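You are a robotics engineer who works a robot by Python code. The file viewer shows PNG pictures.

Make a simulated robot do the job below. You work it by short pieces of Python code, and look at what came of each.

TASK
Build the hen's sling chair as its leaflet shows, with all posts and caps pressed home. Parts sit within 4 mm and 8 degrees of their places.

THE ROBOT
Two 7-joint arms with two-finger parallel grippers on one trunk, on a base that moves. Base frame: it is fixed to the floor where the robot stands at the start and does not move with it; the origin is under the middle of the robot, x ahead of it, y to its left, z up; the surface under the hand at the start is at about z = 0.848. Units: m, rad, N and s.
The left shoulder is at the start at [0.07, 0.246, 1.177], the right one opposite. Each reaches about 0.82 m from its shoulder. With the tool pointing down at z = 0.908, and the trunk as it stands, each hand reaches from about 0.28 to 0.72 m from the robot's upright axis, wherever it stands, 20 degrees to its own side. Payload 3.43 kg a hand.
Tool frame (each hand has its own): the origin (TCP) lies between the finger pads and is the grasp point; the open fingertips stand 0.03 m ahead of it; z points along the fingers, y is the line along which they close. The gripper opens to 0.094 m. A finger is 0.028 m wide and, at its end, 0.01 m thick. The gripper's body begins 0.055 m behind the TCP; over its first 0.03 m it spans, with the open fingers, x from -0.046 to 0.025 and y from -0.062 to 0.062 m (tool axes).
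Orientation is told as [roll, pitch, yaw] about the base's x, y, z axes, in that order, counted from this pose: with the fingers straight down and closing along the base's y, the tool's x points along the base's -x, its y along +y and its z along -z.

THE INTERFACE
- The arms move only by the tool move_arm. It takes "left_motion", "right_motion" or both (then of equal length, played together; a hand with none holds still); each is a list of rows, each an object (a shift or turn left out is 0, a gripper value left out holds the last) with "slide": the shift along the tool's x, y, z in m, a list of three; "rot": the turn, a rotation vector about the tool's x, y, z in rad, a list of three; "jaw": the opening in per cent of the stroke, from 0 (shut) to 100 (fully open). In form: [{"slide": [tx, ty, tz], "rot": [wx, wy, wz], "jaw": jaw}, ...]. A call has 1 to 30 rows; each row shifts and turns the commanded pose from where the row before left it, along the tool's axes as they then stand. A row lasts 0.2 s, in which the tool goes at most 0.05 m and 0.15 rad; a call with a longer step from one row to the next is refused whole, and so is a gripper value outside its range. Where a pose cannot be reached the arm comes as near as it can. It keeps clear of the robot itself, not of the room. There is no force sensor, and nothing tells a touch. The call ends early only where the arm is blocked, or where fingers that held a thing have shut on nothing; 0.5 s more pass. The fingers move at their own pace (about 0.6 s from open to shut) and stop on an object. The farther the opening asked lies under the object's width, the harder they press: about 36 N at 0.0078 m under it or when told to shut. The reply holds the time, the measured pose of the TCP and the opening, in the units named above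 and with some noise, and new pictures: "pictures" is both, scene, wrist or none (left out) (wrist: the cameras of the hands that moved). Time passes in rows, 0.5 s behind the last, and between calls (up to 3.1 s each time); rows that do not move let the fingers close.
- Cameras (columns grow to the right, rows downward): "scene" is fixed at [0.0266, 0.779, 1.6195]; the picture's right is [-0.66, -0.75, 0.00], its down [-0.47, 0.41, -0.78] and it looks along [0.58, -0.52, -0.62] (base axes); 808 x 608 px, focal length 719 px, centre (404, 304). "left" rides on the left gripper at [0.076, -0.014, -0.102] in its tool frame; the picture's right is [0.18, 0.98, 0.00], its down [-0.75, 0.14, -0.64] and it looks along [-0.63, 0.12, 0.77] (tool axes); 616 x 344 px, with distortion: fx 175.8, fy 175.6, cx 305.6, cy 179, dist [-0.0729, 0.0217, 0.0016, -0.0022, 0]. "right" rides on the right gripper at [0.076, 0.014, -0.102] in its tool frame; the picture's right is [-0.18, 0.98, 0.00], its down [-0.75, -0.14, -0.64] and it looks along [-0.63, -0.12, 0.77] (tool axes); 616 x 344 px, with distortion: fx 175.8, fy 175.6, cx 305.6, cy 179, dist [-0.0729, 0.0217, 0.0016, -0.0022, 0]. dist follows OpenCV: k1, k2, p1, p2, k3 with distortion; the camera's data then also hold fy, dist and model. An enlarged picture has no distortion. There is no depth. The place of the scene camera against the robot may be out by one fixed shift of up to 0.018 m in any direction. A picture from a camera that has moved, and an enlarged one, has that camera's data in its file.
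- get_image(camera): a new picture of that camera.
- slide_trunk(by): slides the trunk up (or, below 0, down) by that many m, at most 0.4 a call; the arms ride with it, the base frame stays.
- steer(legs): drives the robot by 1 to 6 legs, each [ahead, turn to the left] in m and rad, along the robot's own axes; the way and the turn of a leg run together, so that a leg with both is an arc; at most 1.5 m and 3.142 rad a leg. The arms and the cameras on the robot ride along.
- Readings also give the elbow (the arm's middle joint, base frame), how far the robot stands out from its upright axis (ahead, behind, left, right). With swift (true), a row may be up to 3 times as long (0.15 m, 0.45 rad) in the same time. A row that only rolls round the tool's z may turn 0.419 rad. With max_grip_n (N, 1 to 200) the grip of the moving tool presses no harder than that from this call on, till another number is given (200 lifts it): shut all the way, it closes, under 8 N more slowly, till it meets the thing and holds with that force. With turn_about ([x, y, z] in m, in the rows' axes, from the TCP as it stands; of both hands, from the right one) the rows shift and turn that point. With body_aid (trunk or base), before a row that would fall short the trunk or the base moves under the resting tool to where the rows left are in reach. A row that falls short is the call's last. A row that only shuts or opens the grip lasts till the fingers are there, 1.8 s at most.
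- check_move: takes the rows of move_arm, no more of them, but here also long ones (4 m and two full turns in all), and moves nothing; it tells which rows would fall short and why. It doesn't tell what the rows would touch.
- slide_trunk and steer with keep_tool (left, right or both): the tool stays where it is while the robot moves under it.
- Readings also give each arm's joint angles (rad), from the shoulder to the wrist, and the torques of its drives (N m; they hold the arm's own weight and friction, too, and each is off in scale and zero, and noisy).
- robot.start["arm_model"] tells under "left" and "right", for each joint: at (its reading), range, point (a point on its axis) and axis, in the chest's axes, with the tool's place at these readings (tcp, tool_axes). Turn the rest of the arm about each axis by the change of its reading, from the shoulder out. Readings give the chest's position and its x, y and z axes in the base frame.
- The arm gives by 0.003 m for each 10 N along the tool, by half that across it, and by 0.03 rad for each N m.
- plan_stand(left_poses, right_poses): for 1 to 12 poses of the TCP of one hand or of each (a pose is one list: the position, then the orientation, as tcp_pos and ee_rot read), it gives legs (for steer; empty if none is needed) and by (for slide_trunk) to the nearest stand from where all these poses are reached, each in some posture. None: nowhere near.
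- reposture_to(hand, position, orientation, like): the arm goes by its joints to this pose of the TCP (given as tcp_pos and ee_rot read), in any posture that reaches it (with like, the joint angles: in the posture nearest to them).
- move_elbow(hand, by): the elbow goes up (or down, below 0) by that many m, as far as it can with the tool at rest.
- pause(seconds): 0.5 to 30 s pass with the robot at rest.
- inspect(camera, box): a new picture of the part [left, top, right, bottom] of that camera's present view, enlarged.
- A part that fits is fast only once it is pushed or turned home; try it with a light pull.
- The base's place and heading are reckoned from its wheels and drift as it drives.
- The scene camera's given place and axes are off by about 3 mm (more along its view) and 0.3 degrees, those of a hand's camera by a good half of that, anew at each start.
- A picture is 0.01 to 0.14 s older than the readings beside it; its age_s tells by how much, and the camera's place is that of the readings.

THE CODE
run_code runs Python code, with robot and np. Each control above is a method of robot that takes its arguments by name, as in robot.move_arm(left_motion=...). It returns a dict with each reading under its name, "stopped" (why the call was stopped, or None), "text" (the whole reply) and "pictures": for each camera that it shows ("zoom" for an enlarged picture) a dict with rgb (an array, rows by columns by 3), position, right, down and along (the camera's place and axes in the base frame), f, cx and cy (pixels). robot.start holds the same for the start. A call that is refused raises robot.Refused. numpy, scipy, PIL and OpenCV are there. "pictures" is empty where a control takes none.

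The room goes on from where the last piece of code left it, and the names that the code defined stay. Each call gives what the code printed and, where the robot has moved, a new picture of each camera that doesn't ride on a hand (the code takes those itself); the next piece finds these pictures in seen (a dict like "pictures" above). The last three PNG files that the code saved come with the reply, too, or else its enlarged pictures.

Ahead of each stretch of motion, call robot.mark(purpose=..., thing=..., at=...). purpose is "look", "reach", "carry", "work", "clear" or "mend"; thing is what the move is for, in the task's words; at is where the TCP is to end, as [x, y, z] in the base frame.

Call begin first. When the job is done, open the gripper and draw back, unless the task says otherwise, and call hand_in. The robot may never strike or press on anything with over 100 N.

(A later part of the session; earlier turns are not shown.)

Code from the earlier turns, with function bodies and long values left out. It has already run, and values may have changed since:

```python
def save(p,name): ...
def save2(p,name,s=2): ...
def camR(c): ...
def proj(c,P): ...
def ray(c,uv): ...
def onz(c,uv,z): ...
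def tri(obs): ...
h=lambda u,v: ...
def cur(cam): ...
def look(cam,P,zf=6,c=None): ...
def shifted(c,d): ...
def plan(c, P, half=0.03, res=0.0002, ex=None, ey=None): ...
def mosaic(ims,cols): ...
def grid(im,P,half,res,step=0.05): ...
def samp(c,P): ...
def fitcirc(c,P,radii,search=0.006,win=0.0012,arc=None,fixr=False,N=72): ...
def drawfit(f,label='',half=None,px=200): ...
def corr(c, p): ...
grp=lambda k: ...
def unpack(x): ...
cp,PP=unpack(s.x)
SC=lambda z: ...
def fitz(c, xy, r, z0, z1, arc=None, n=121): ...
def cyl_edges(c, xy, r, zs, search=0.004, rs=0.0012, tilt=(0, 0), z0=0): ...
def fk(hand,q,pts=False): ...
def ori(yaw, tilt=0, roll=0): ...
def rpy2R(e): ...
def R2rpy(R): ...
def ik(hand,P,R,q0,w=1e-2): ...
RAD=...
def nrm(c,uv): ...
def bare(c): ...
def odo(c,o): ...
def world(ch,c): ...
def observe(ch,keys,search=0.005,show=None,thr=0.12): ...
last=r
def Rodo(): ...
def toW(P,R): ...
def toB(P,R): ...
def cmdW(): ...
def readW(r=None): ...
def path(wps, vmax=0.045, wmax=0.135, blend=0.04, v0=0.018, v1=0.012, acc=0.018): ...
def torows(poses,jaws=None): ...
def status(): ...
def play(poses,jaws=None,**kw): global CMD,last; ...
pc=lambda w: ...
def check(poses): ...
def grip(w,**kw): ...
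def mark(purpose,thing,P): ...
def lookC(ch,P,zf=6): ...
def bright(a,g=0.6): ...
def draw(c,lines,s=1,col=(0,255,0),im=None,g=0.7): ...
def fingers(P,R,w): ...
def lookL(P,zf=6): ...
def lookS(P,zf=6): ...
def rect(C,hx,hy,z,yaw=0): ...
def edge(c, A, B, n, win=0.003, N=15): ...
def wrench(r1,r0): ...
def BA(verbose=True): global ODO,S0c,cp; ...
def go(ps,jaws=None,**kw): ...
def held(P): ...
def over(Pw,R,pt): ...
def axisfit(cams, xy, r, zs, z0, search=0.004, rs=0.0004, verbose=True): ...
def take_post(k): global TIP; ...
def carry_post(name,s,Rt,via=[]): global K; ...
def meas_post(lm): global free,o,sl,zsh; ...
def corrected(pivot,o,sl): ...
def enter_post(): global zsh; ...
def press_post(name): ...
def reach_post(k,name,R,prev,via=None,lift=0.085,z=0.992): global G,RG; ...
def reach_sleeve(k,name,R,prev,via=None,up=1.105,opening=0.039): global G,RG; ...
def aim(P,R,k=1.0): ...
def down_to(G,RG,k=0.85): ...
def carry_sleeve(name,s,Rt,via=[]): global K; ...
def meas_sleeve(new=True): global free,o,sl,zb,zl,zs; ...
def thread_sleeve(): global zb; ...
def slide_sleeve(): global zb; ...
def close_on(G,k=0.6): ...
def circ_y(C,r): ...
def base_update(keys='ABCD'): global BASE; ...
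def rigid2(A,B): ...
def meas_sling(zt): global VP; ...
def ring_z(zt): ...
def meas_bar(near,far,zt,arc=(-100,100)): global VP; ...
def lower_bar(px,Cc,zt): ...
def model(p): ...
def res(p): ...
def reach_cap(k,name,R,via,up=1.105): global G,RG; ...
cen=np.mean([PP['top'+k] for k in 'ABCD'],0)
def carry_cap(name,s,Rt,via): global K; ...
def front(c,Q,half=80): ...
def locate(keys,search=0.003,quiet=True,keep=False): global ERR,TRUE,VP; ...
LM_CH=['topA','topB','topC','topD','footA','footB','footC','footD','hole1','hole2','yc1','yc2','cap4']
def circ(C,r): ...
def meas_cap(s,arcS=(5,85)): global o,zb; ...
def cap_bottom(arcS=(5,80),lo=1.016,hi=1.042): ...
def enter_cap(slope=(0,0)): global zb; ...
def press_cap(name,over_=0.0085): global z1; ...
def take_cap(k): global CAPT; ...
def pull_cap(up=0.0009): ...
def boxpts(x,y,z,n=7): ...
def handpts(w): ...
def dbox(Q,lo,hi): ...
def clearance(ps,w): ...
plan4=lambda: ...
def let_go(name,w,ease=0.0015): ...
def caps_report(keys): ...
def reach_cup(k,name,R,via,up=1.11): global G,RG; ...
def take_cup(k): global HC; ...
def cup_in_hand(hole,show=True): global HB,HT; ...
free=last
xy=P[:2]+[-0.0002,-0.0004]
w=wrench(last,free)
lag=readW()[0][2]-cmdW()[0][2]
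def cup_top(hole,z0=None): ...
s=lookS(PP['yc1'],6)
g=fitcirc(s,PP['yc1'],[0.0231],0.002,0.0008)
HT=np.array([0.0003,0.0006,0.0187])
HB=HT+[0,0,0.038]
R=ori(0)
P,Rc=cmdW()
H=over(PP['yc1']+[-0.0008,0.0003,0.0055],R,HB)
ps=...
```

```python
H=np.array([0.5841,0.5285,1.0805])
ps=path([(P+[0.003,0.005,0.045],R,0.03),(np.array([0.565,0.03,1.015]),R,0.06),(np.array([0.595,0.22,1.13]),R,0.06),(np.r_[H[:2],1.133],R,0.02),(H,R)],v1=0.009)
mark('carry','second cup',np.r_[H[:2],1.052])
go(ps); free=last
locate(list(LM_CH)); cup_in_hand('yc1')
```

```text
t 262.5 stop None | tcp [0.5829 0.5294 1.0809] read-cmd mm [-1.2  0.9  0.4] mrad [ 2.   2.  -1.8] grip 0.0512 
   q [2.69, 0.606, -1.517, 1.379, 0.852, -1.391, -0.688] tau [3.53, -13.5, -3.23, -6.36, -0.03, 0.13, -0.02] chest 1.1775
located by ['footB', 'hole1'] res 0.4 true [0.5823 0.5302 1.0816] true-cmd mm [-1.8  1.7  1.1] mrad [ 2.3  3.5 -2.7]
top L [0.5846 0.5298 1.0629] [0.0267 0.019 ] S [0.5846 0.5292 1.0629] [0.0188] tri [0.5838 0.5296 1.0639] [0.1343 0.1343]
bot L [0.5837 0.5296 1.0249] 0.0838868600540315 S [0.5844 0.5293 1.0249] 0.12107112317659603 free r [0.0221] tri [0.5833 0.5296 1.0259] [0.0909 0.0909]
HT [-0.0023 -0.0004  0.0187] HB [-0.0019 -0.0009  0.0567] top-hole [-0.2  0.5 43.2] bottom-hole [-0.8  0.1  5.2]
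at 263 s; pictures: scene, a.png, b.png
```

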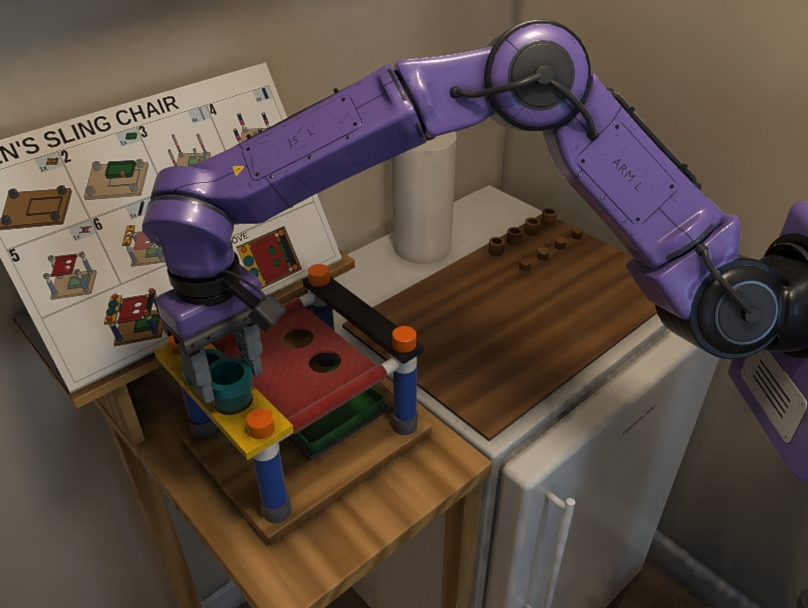

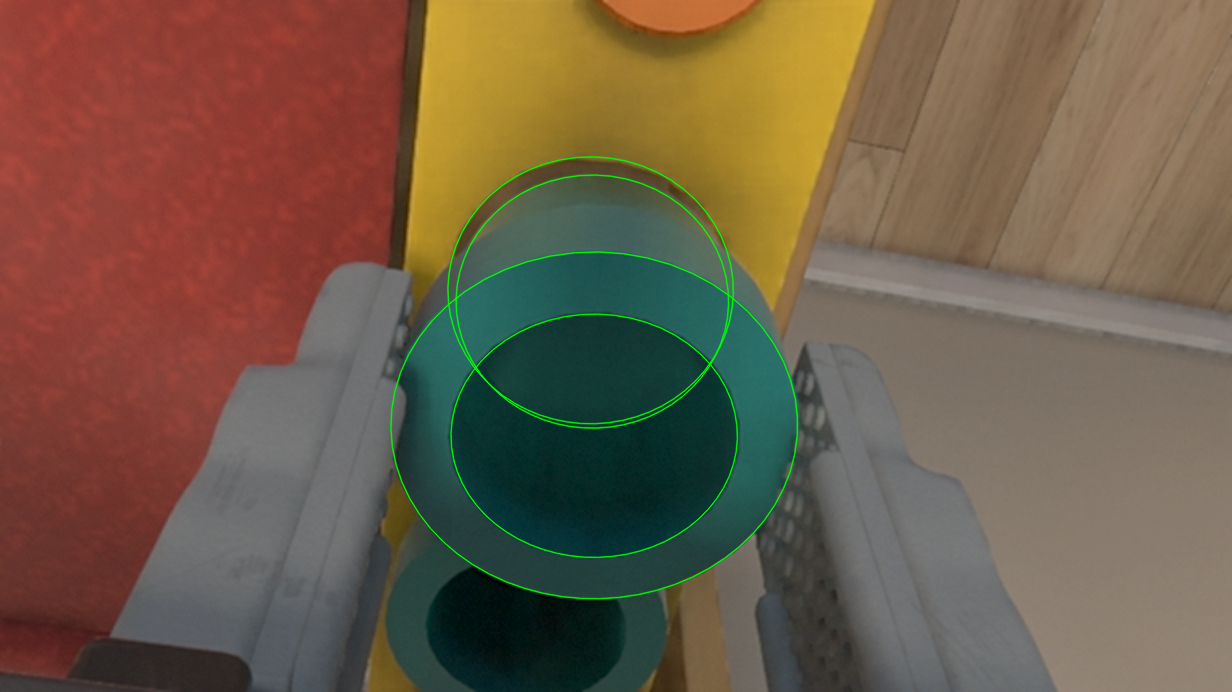

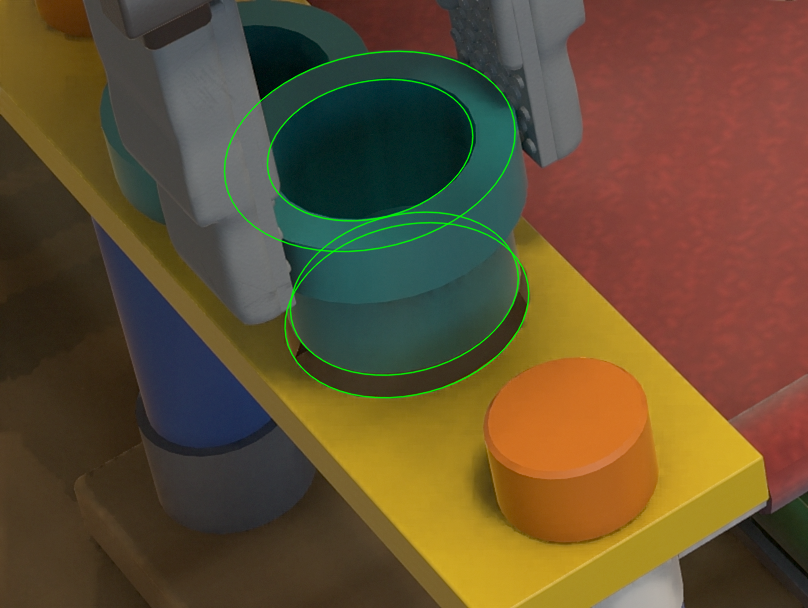

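```python
P,R=cmdW(); xy=P[:2]+[0.0006,-0.0001]
play([(np.r_[xy,P[2]-d],R) for d in (0.002,0.006,0.0105)])
w=wrench(last,free); lag=readW()[0][2]-cmdW()[0][2]; print('wrench',w,'lag',lag)
if abs(w[2])<5 and lag<0.0028:
    play([(np.r_[xy,P[2]-d],R) for d in (0.0155,0.0225,0.0275,0.0294)])
    print('wrench',wrench(last,free))
locate(list(LM_CH))
T2=cup_top('yc1',TRUE[0][2]-0.019)
```

```text
t 263.5 stop None | tcp [0.5851 0.5278 1.0702] read-cmd mm [ 0.4 -0.6  0.2] mrad [ 2.   2.  -1.8] grip 0.0512 
   q [2.681, 0.62, -1.504, 1.386, 0.846, -1.363, -0.698] tau [3.49, -13.42, -3.2, -6.28, -0.02, 0.16, -0.05] chest 1.1775
wrench [ 0.19  0.1   0.32 -0.05  0.08  0.03] lag 0.00019999999999997797
t 264.7 stop None | tcp [0.584  0.5282 1.0516] read-cmd mm [-0.7 -0.2  0.5] mrad [ 2.   2.  -1.8] grip 0.0512 
   q [2.667, 0.644, -1.484, 1.4, 0.838, -1.311, -0.724] tau [3.53, -13.45, -3.03, -6.69, -0.02, 0.12, -0.05] chest 1.1775
wrench [-1.42 -0.94  0.05  0.19 -0.24  0.03]
located by ['footB', 'hole1', 'hole2'] res 0.8 true [0.5832 0.5287 1.0526] true-cmd mm [-1.5  0.3  1.5] mrad [ 1.5  5.1 -2.1]
top [0.5847 0.5291 1.0345] [0.0046 0.0046] top-hole [-0.2 -0.3 14.8]
at 265 s; pictures: scene, a.png, b.png
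```

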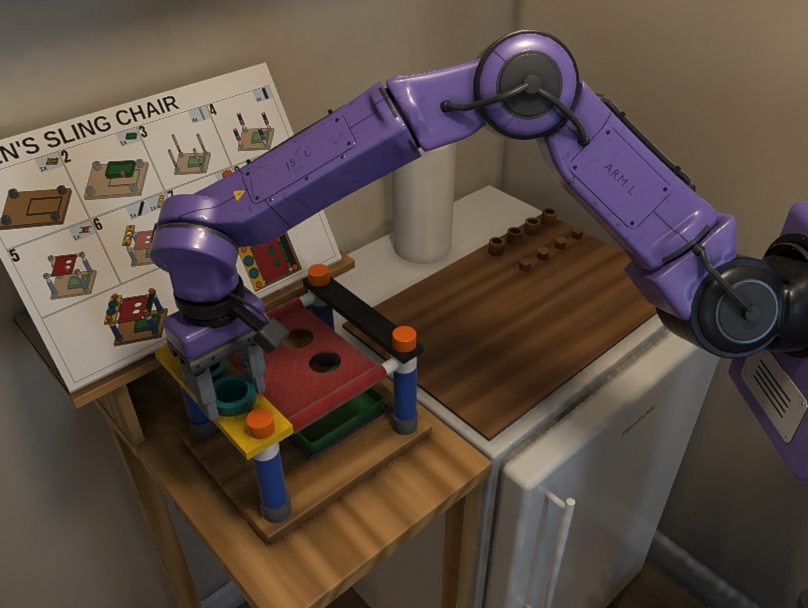

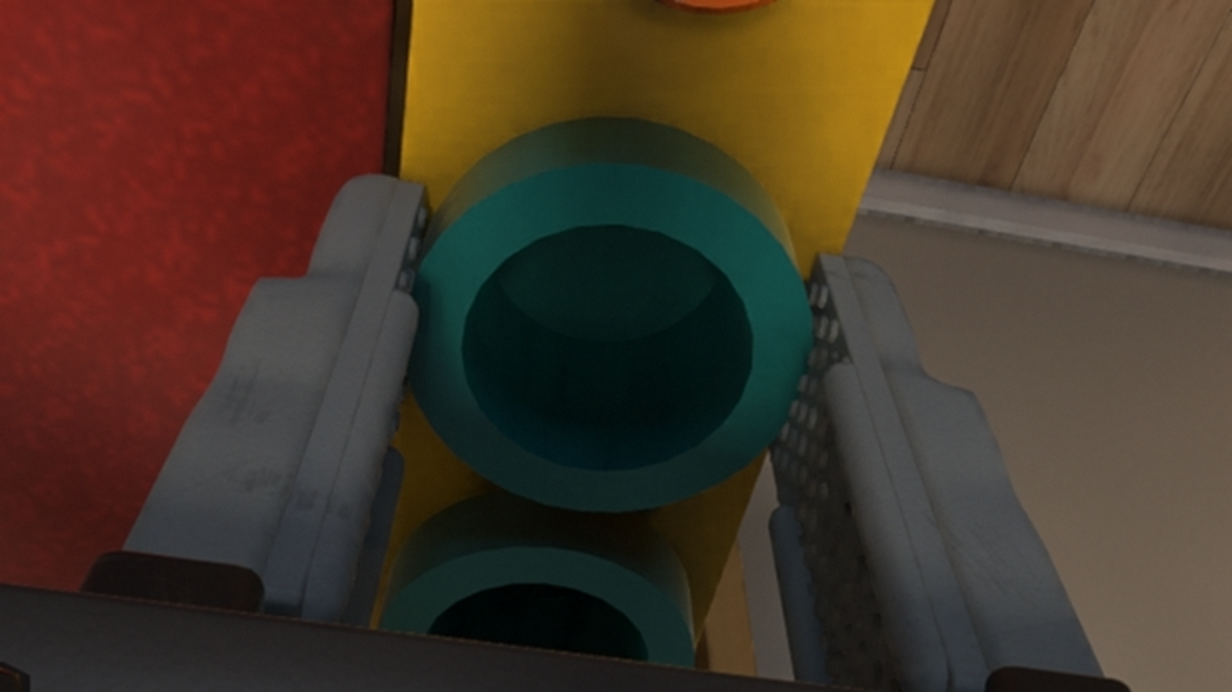

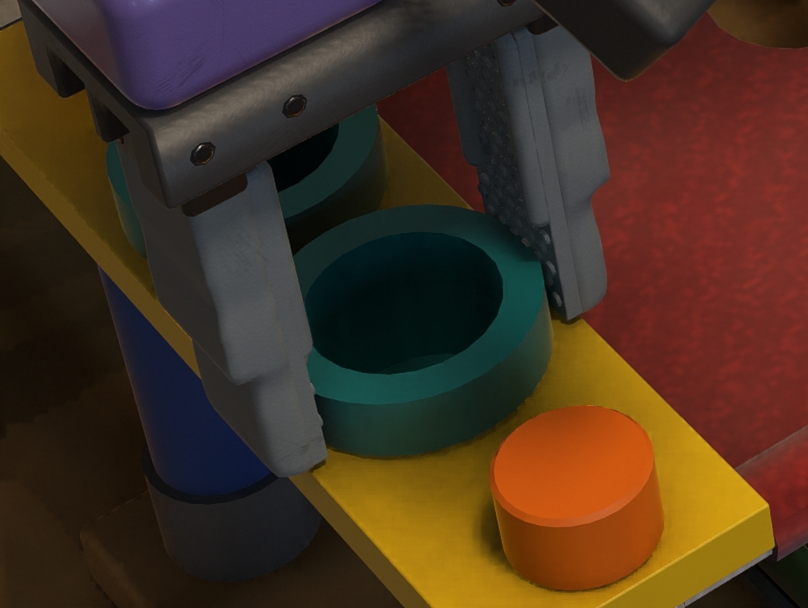

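```python
P,R=cmdW(); E=np.array([0.575,0.36,1.22])
mark('clear','second cup',E)
Q=P-[0,0,0.0006]; play([(Q,R),(Q,R)],{1:pc(0.07)})
go(path([(np.r_[P[:2],1.13],R,0.035),(E,R)]),{3:100})
caps_report('ABCD')
for k in ['yc1','yc2']:
    s=lookS(PP[k],6); g=fitcirc(s,np.r_[PP[k][:2],1.0336],RAD['cup'],0.002,0.0008)
    print(k,((g['P']-PP[k])*1e3).round(1),fitz(s,g['P'],0.0266,1.014,1.040)[:2])
save2(lookS(cen-[0,0,.04],2.6),'a.png',2); save2(cur('left'),'b.png')
save2(robot.inspect(camera='scene',box=[85,205,325,365])['pictures']['zoom'],'c.png',2)
```

```text
t 265.3 stop None | tcp [0.5838 0.5277 1.0512] read-cmd mm [-0.9 -0.7  0.7] mrad [ 2.   2.  -1.8] grip 0.0702 
   q [2.667, 0.642, -1.484, 1.403, 0.838, -1.307, -0.724] tau [3.43, -13.32, -3.29, -6.93, 0.0, -0.01, 0.02] chest 1.1775
t 267.6 stop None | tcp [0.5762 0.3598 1.2192] read-cmd mm [ 1.2 -0.2 -0.8] mrad [ 4.  -0.  -1.8] grip 0.0941 
   q [2.707, 0.009, -1.443, 1.686, 0.944, -1.681, -0.372] tau [6.78, -7.91, -3.36, -6.67, 0.1, -0.03, 0.04] chest 1.1775
A bottom [(np.float64(1.0197), 46.4), (np.float64(1.0206), 25.2)] chamfer [(np.float64(1.0375), 34.3)] side [0.2, 0.18]
B bottom [(np.float64(1.0206), 55.1), (np.float64(1.0168), 4.8)] chamfer [(np.float64(1.0376), 36.6)] side [0.0, 0.03]
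C bottom [(np.float64(1.0206), 49.1), (np.float64(1.0218), 1.9)] chamfer [(np.float64(1.0376), 13.1)] side [0.0, 0.0]
D bottom [(np.float64(1.0197), 40.1), (np.float64(1.0206), 18.1)] chamfer [(np.float64(1.0376), 35.0)] side [0.18, 0.2]
yc1 [-0.1  0.  13.9] [(np.float64(1.0198), 49.3), (np.float64(1.0337), 26.5)]
yc2 [-0.3 -0.2 13.9] [(np.float64(1.0201), 35.9), (np.float64(1.0337), 25.9)]
at 268 s; pictures: scene, a.png, b.png, c.png
```

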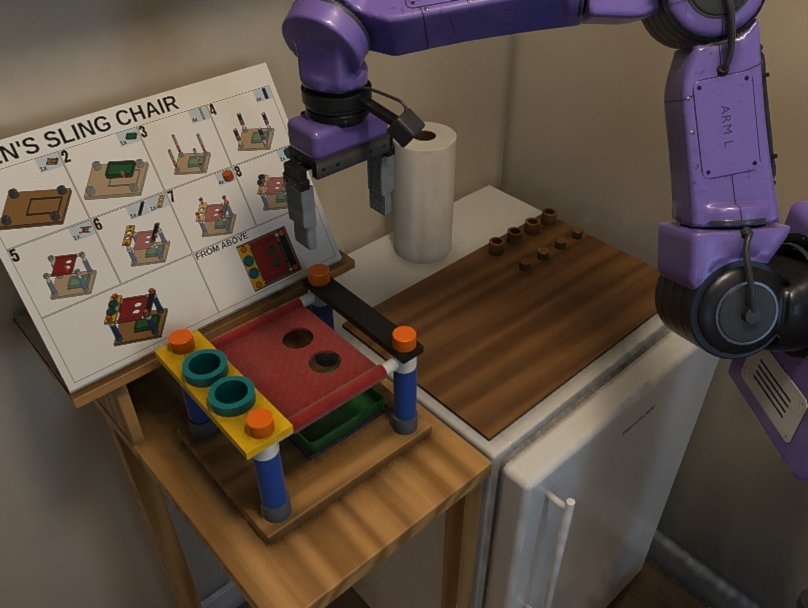

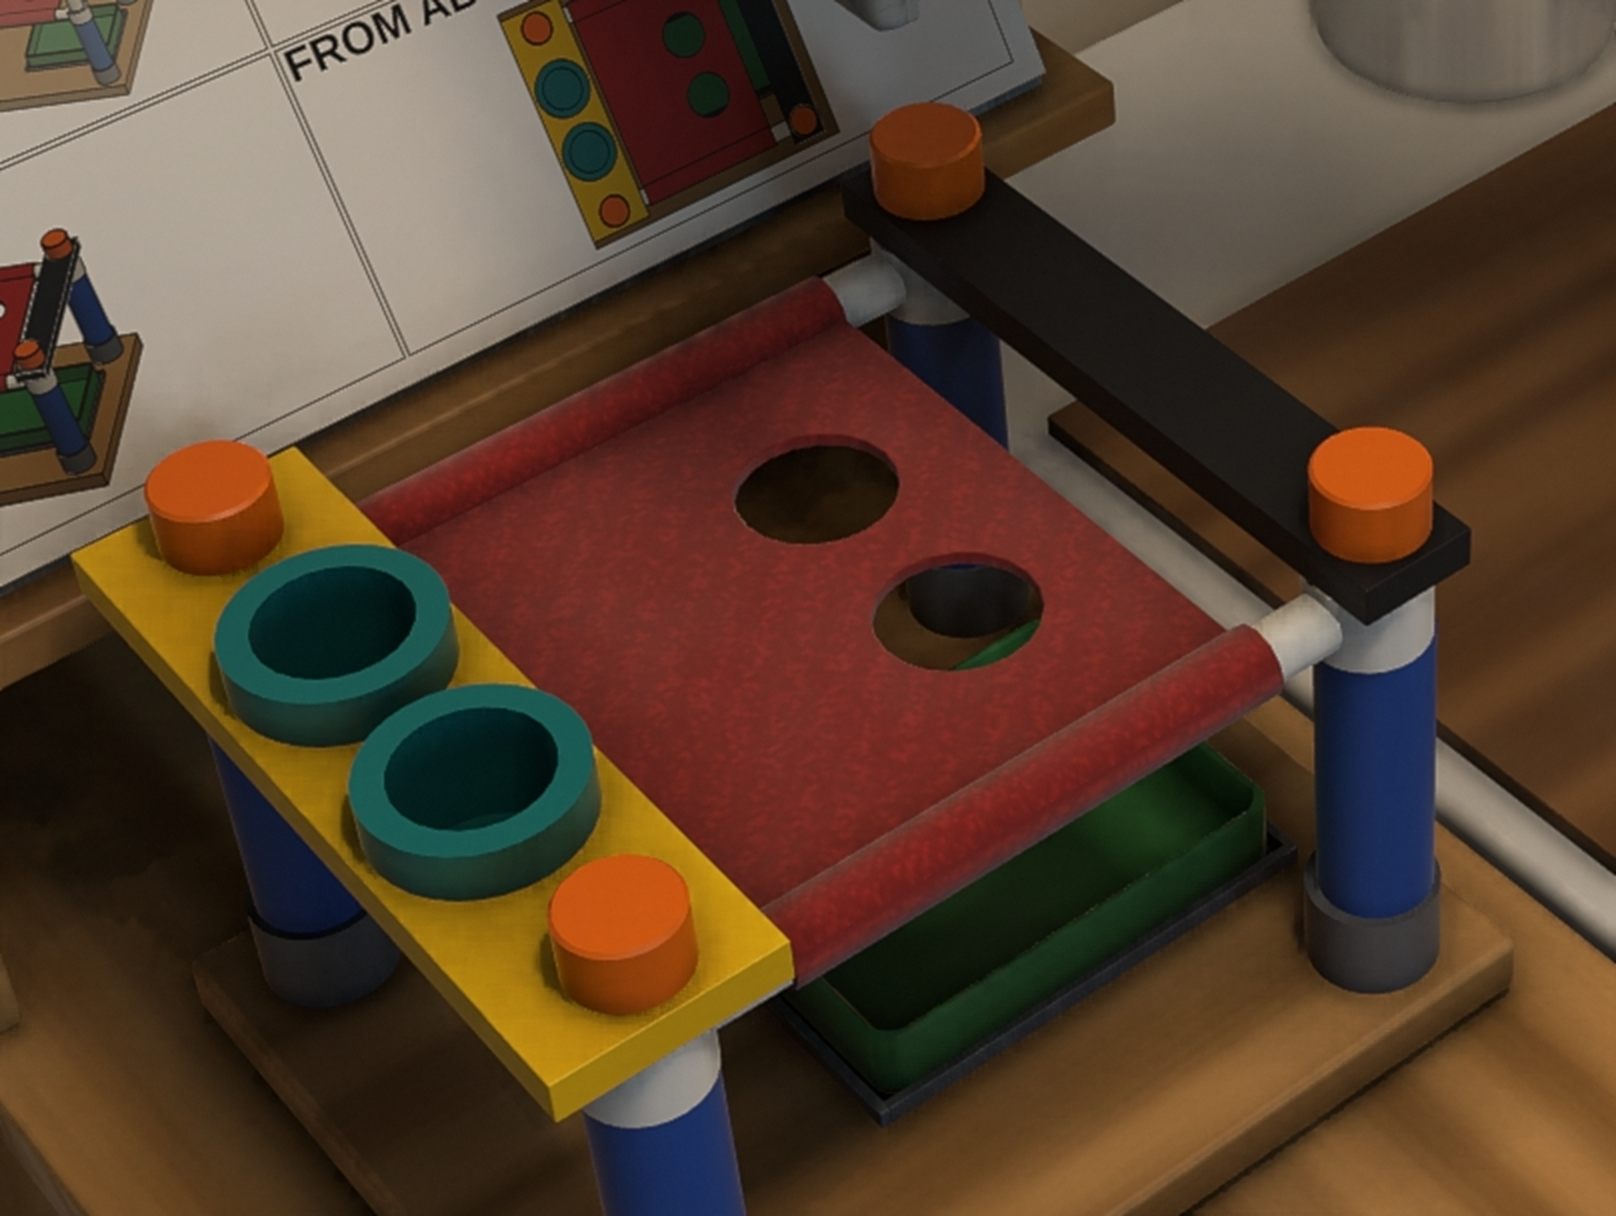

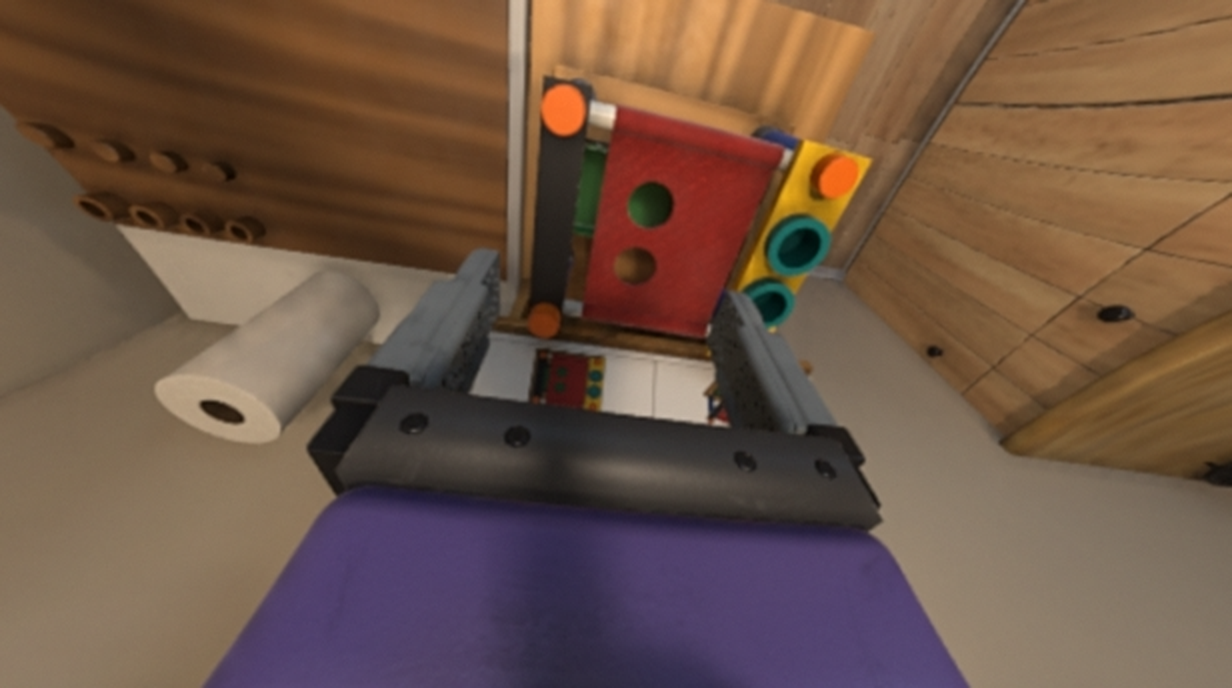

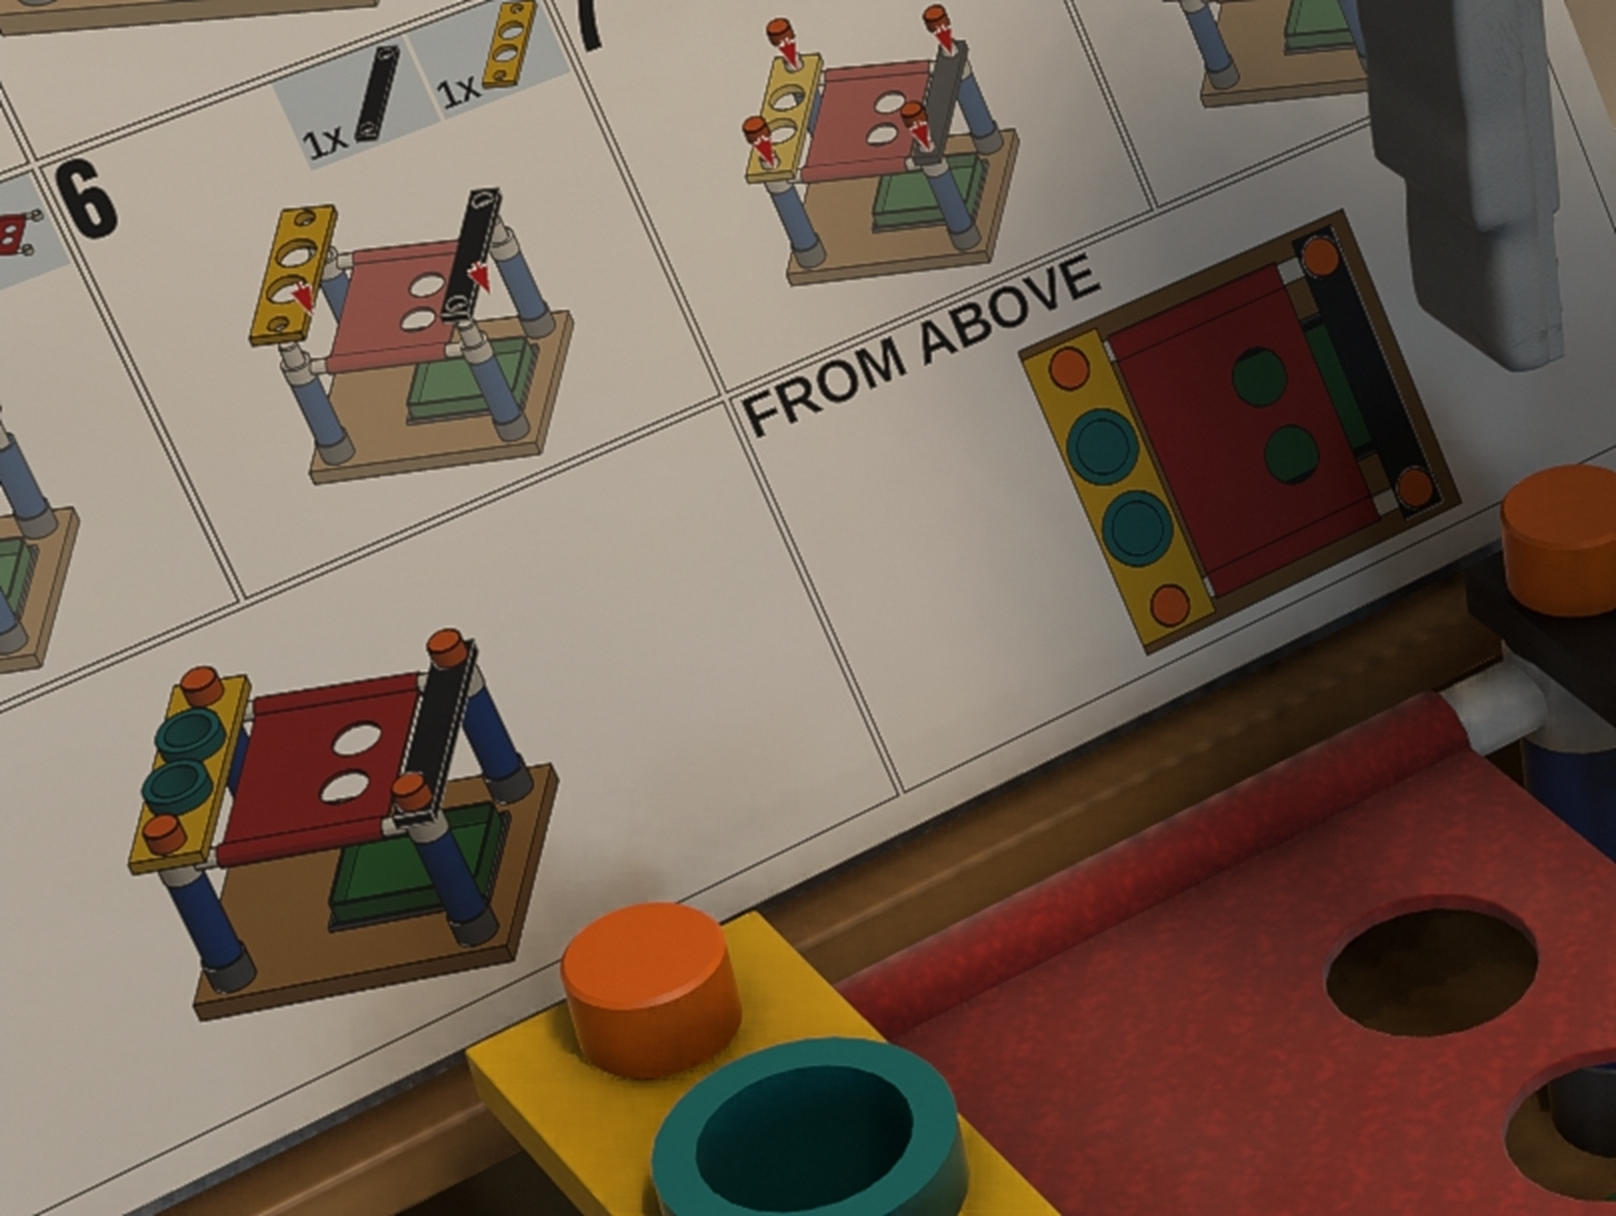

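Request:
hand_in()

```text
Handed in.
```

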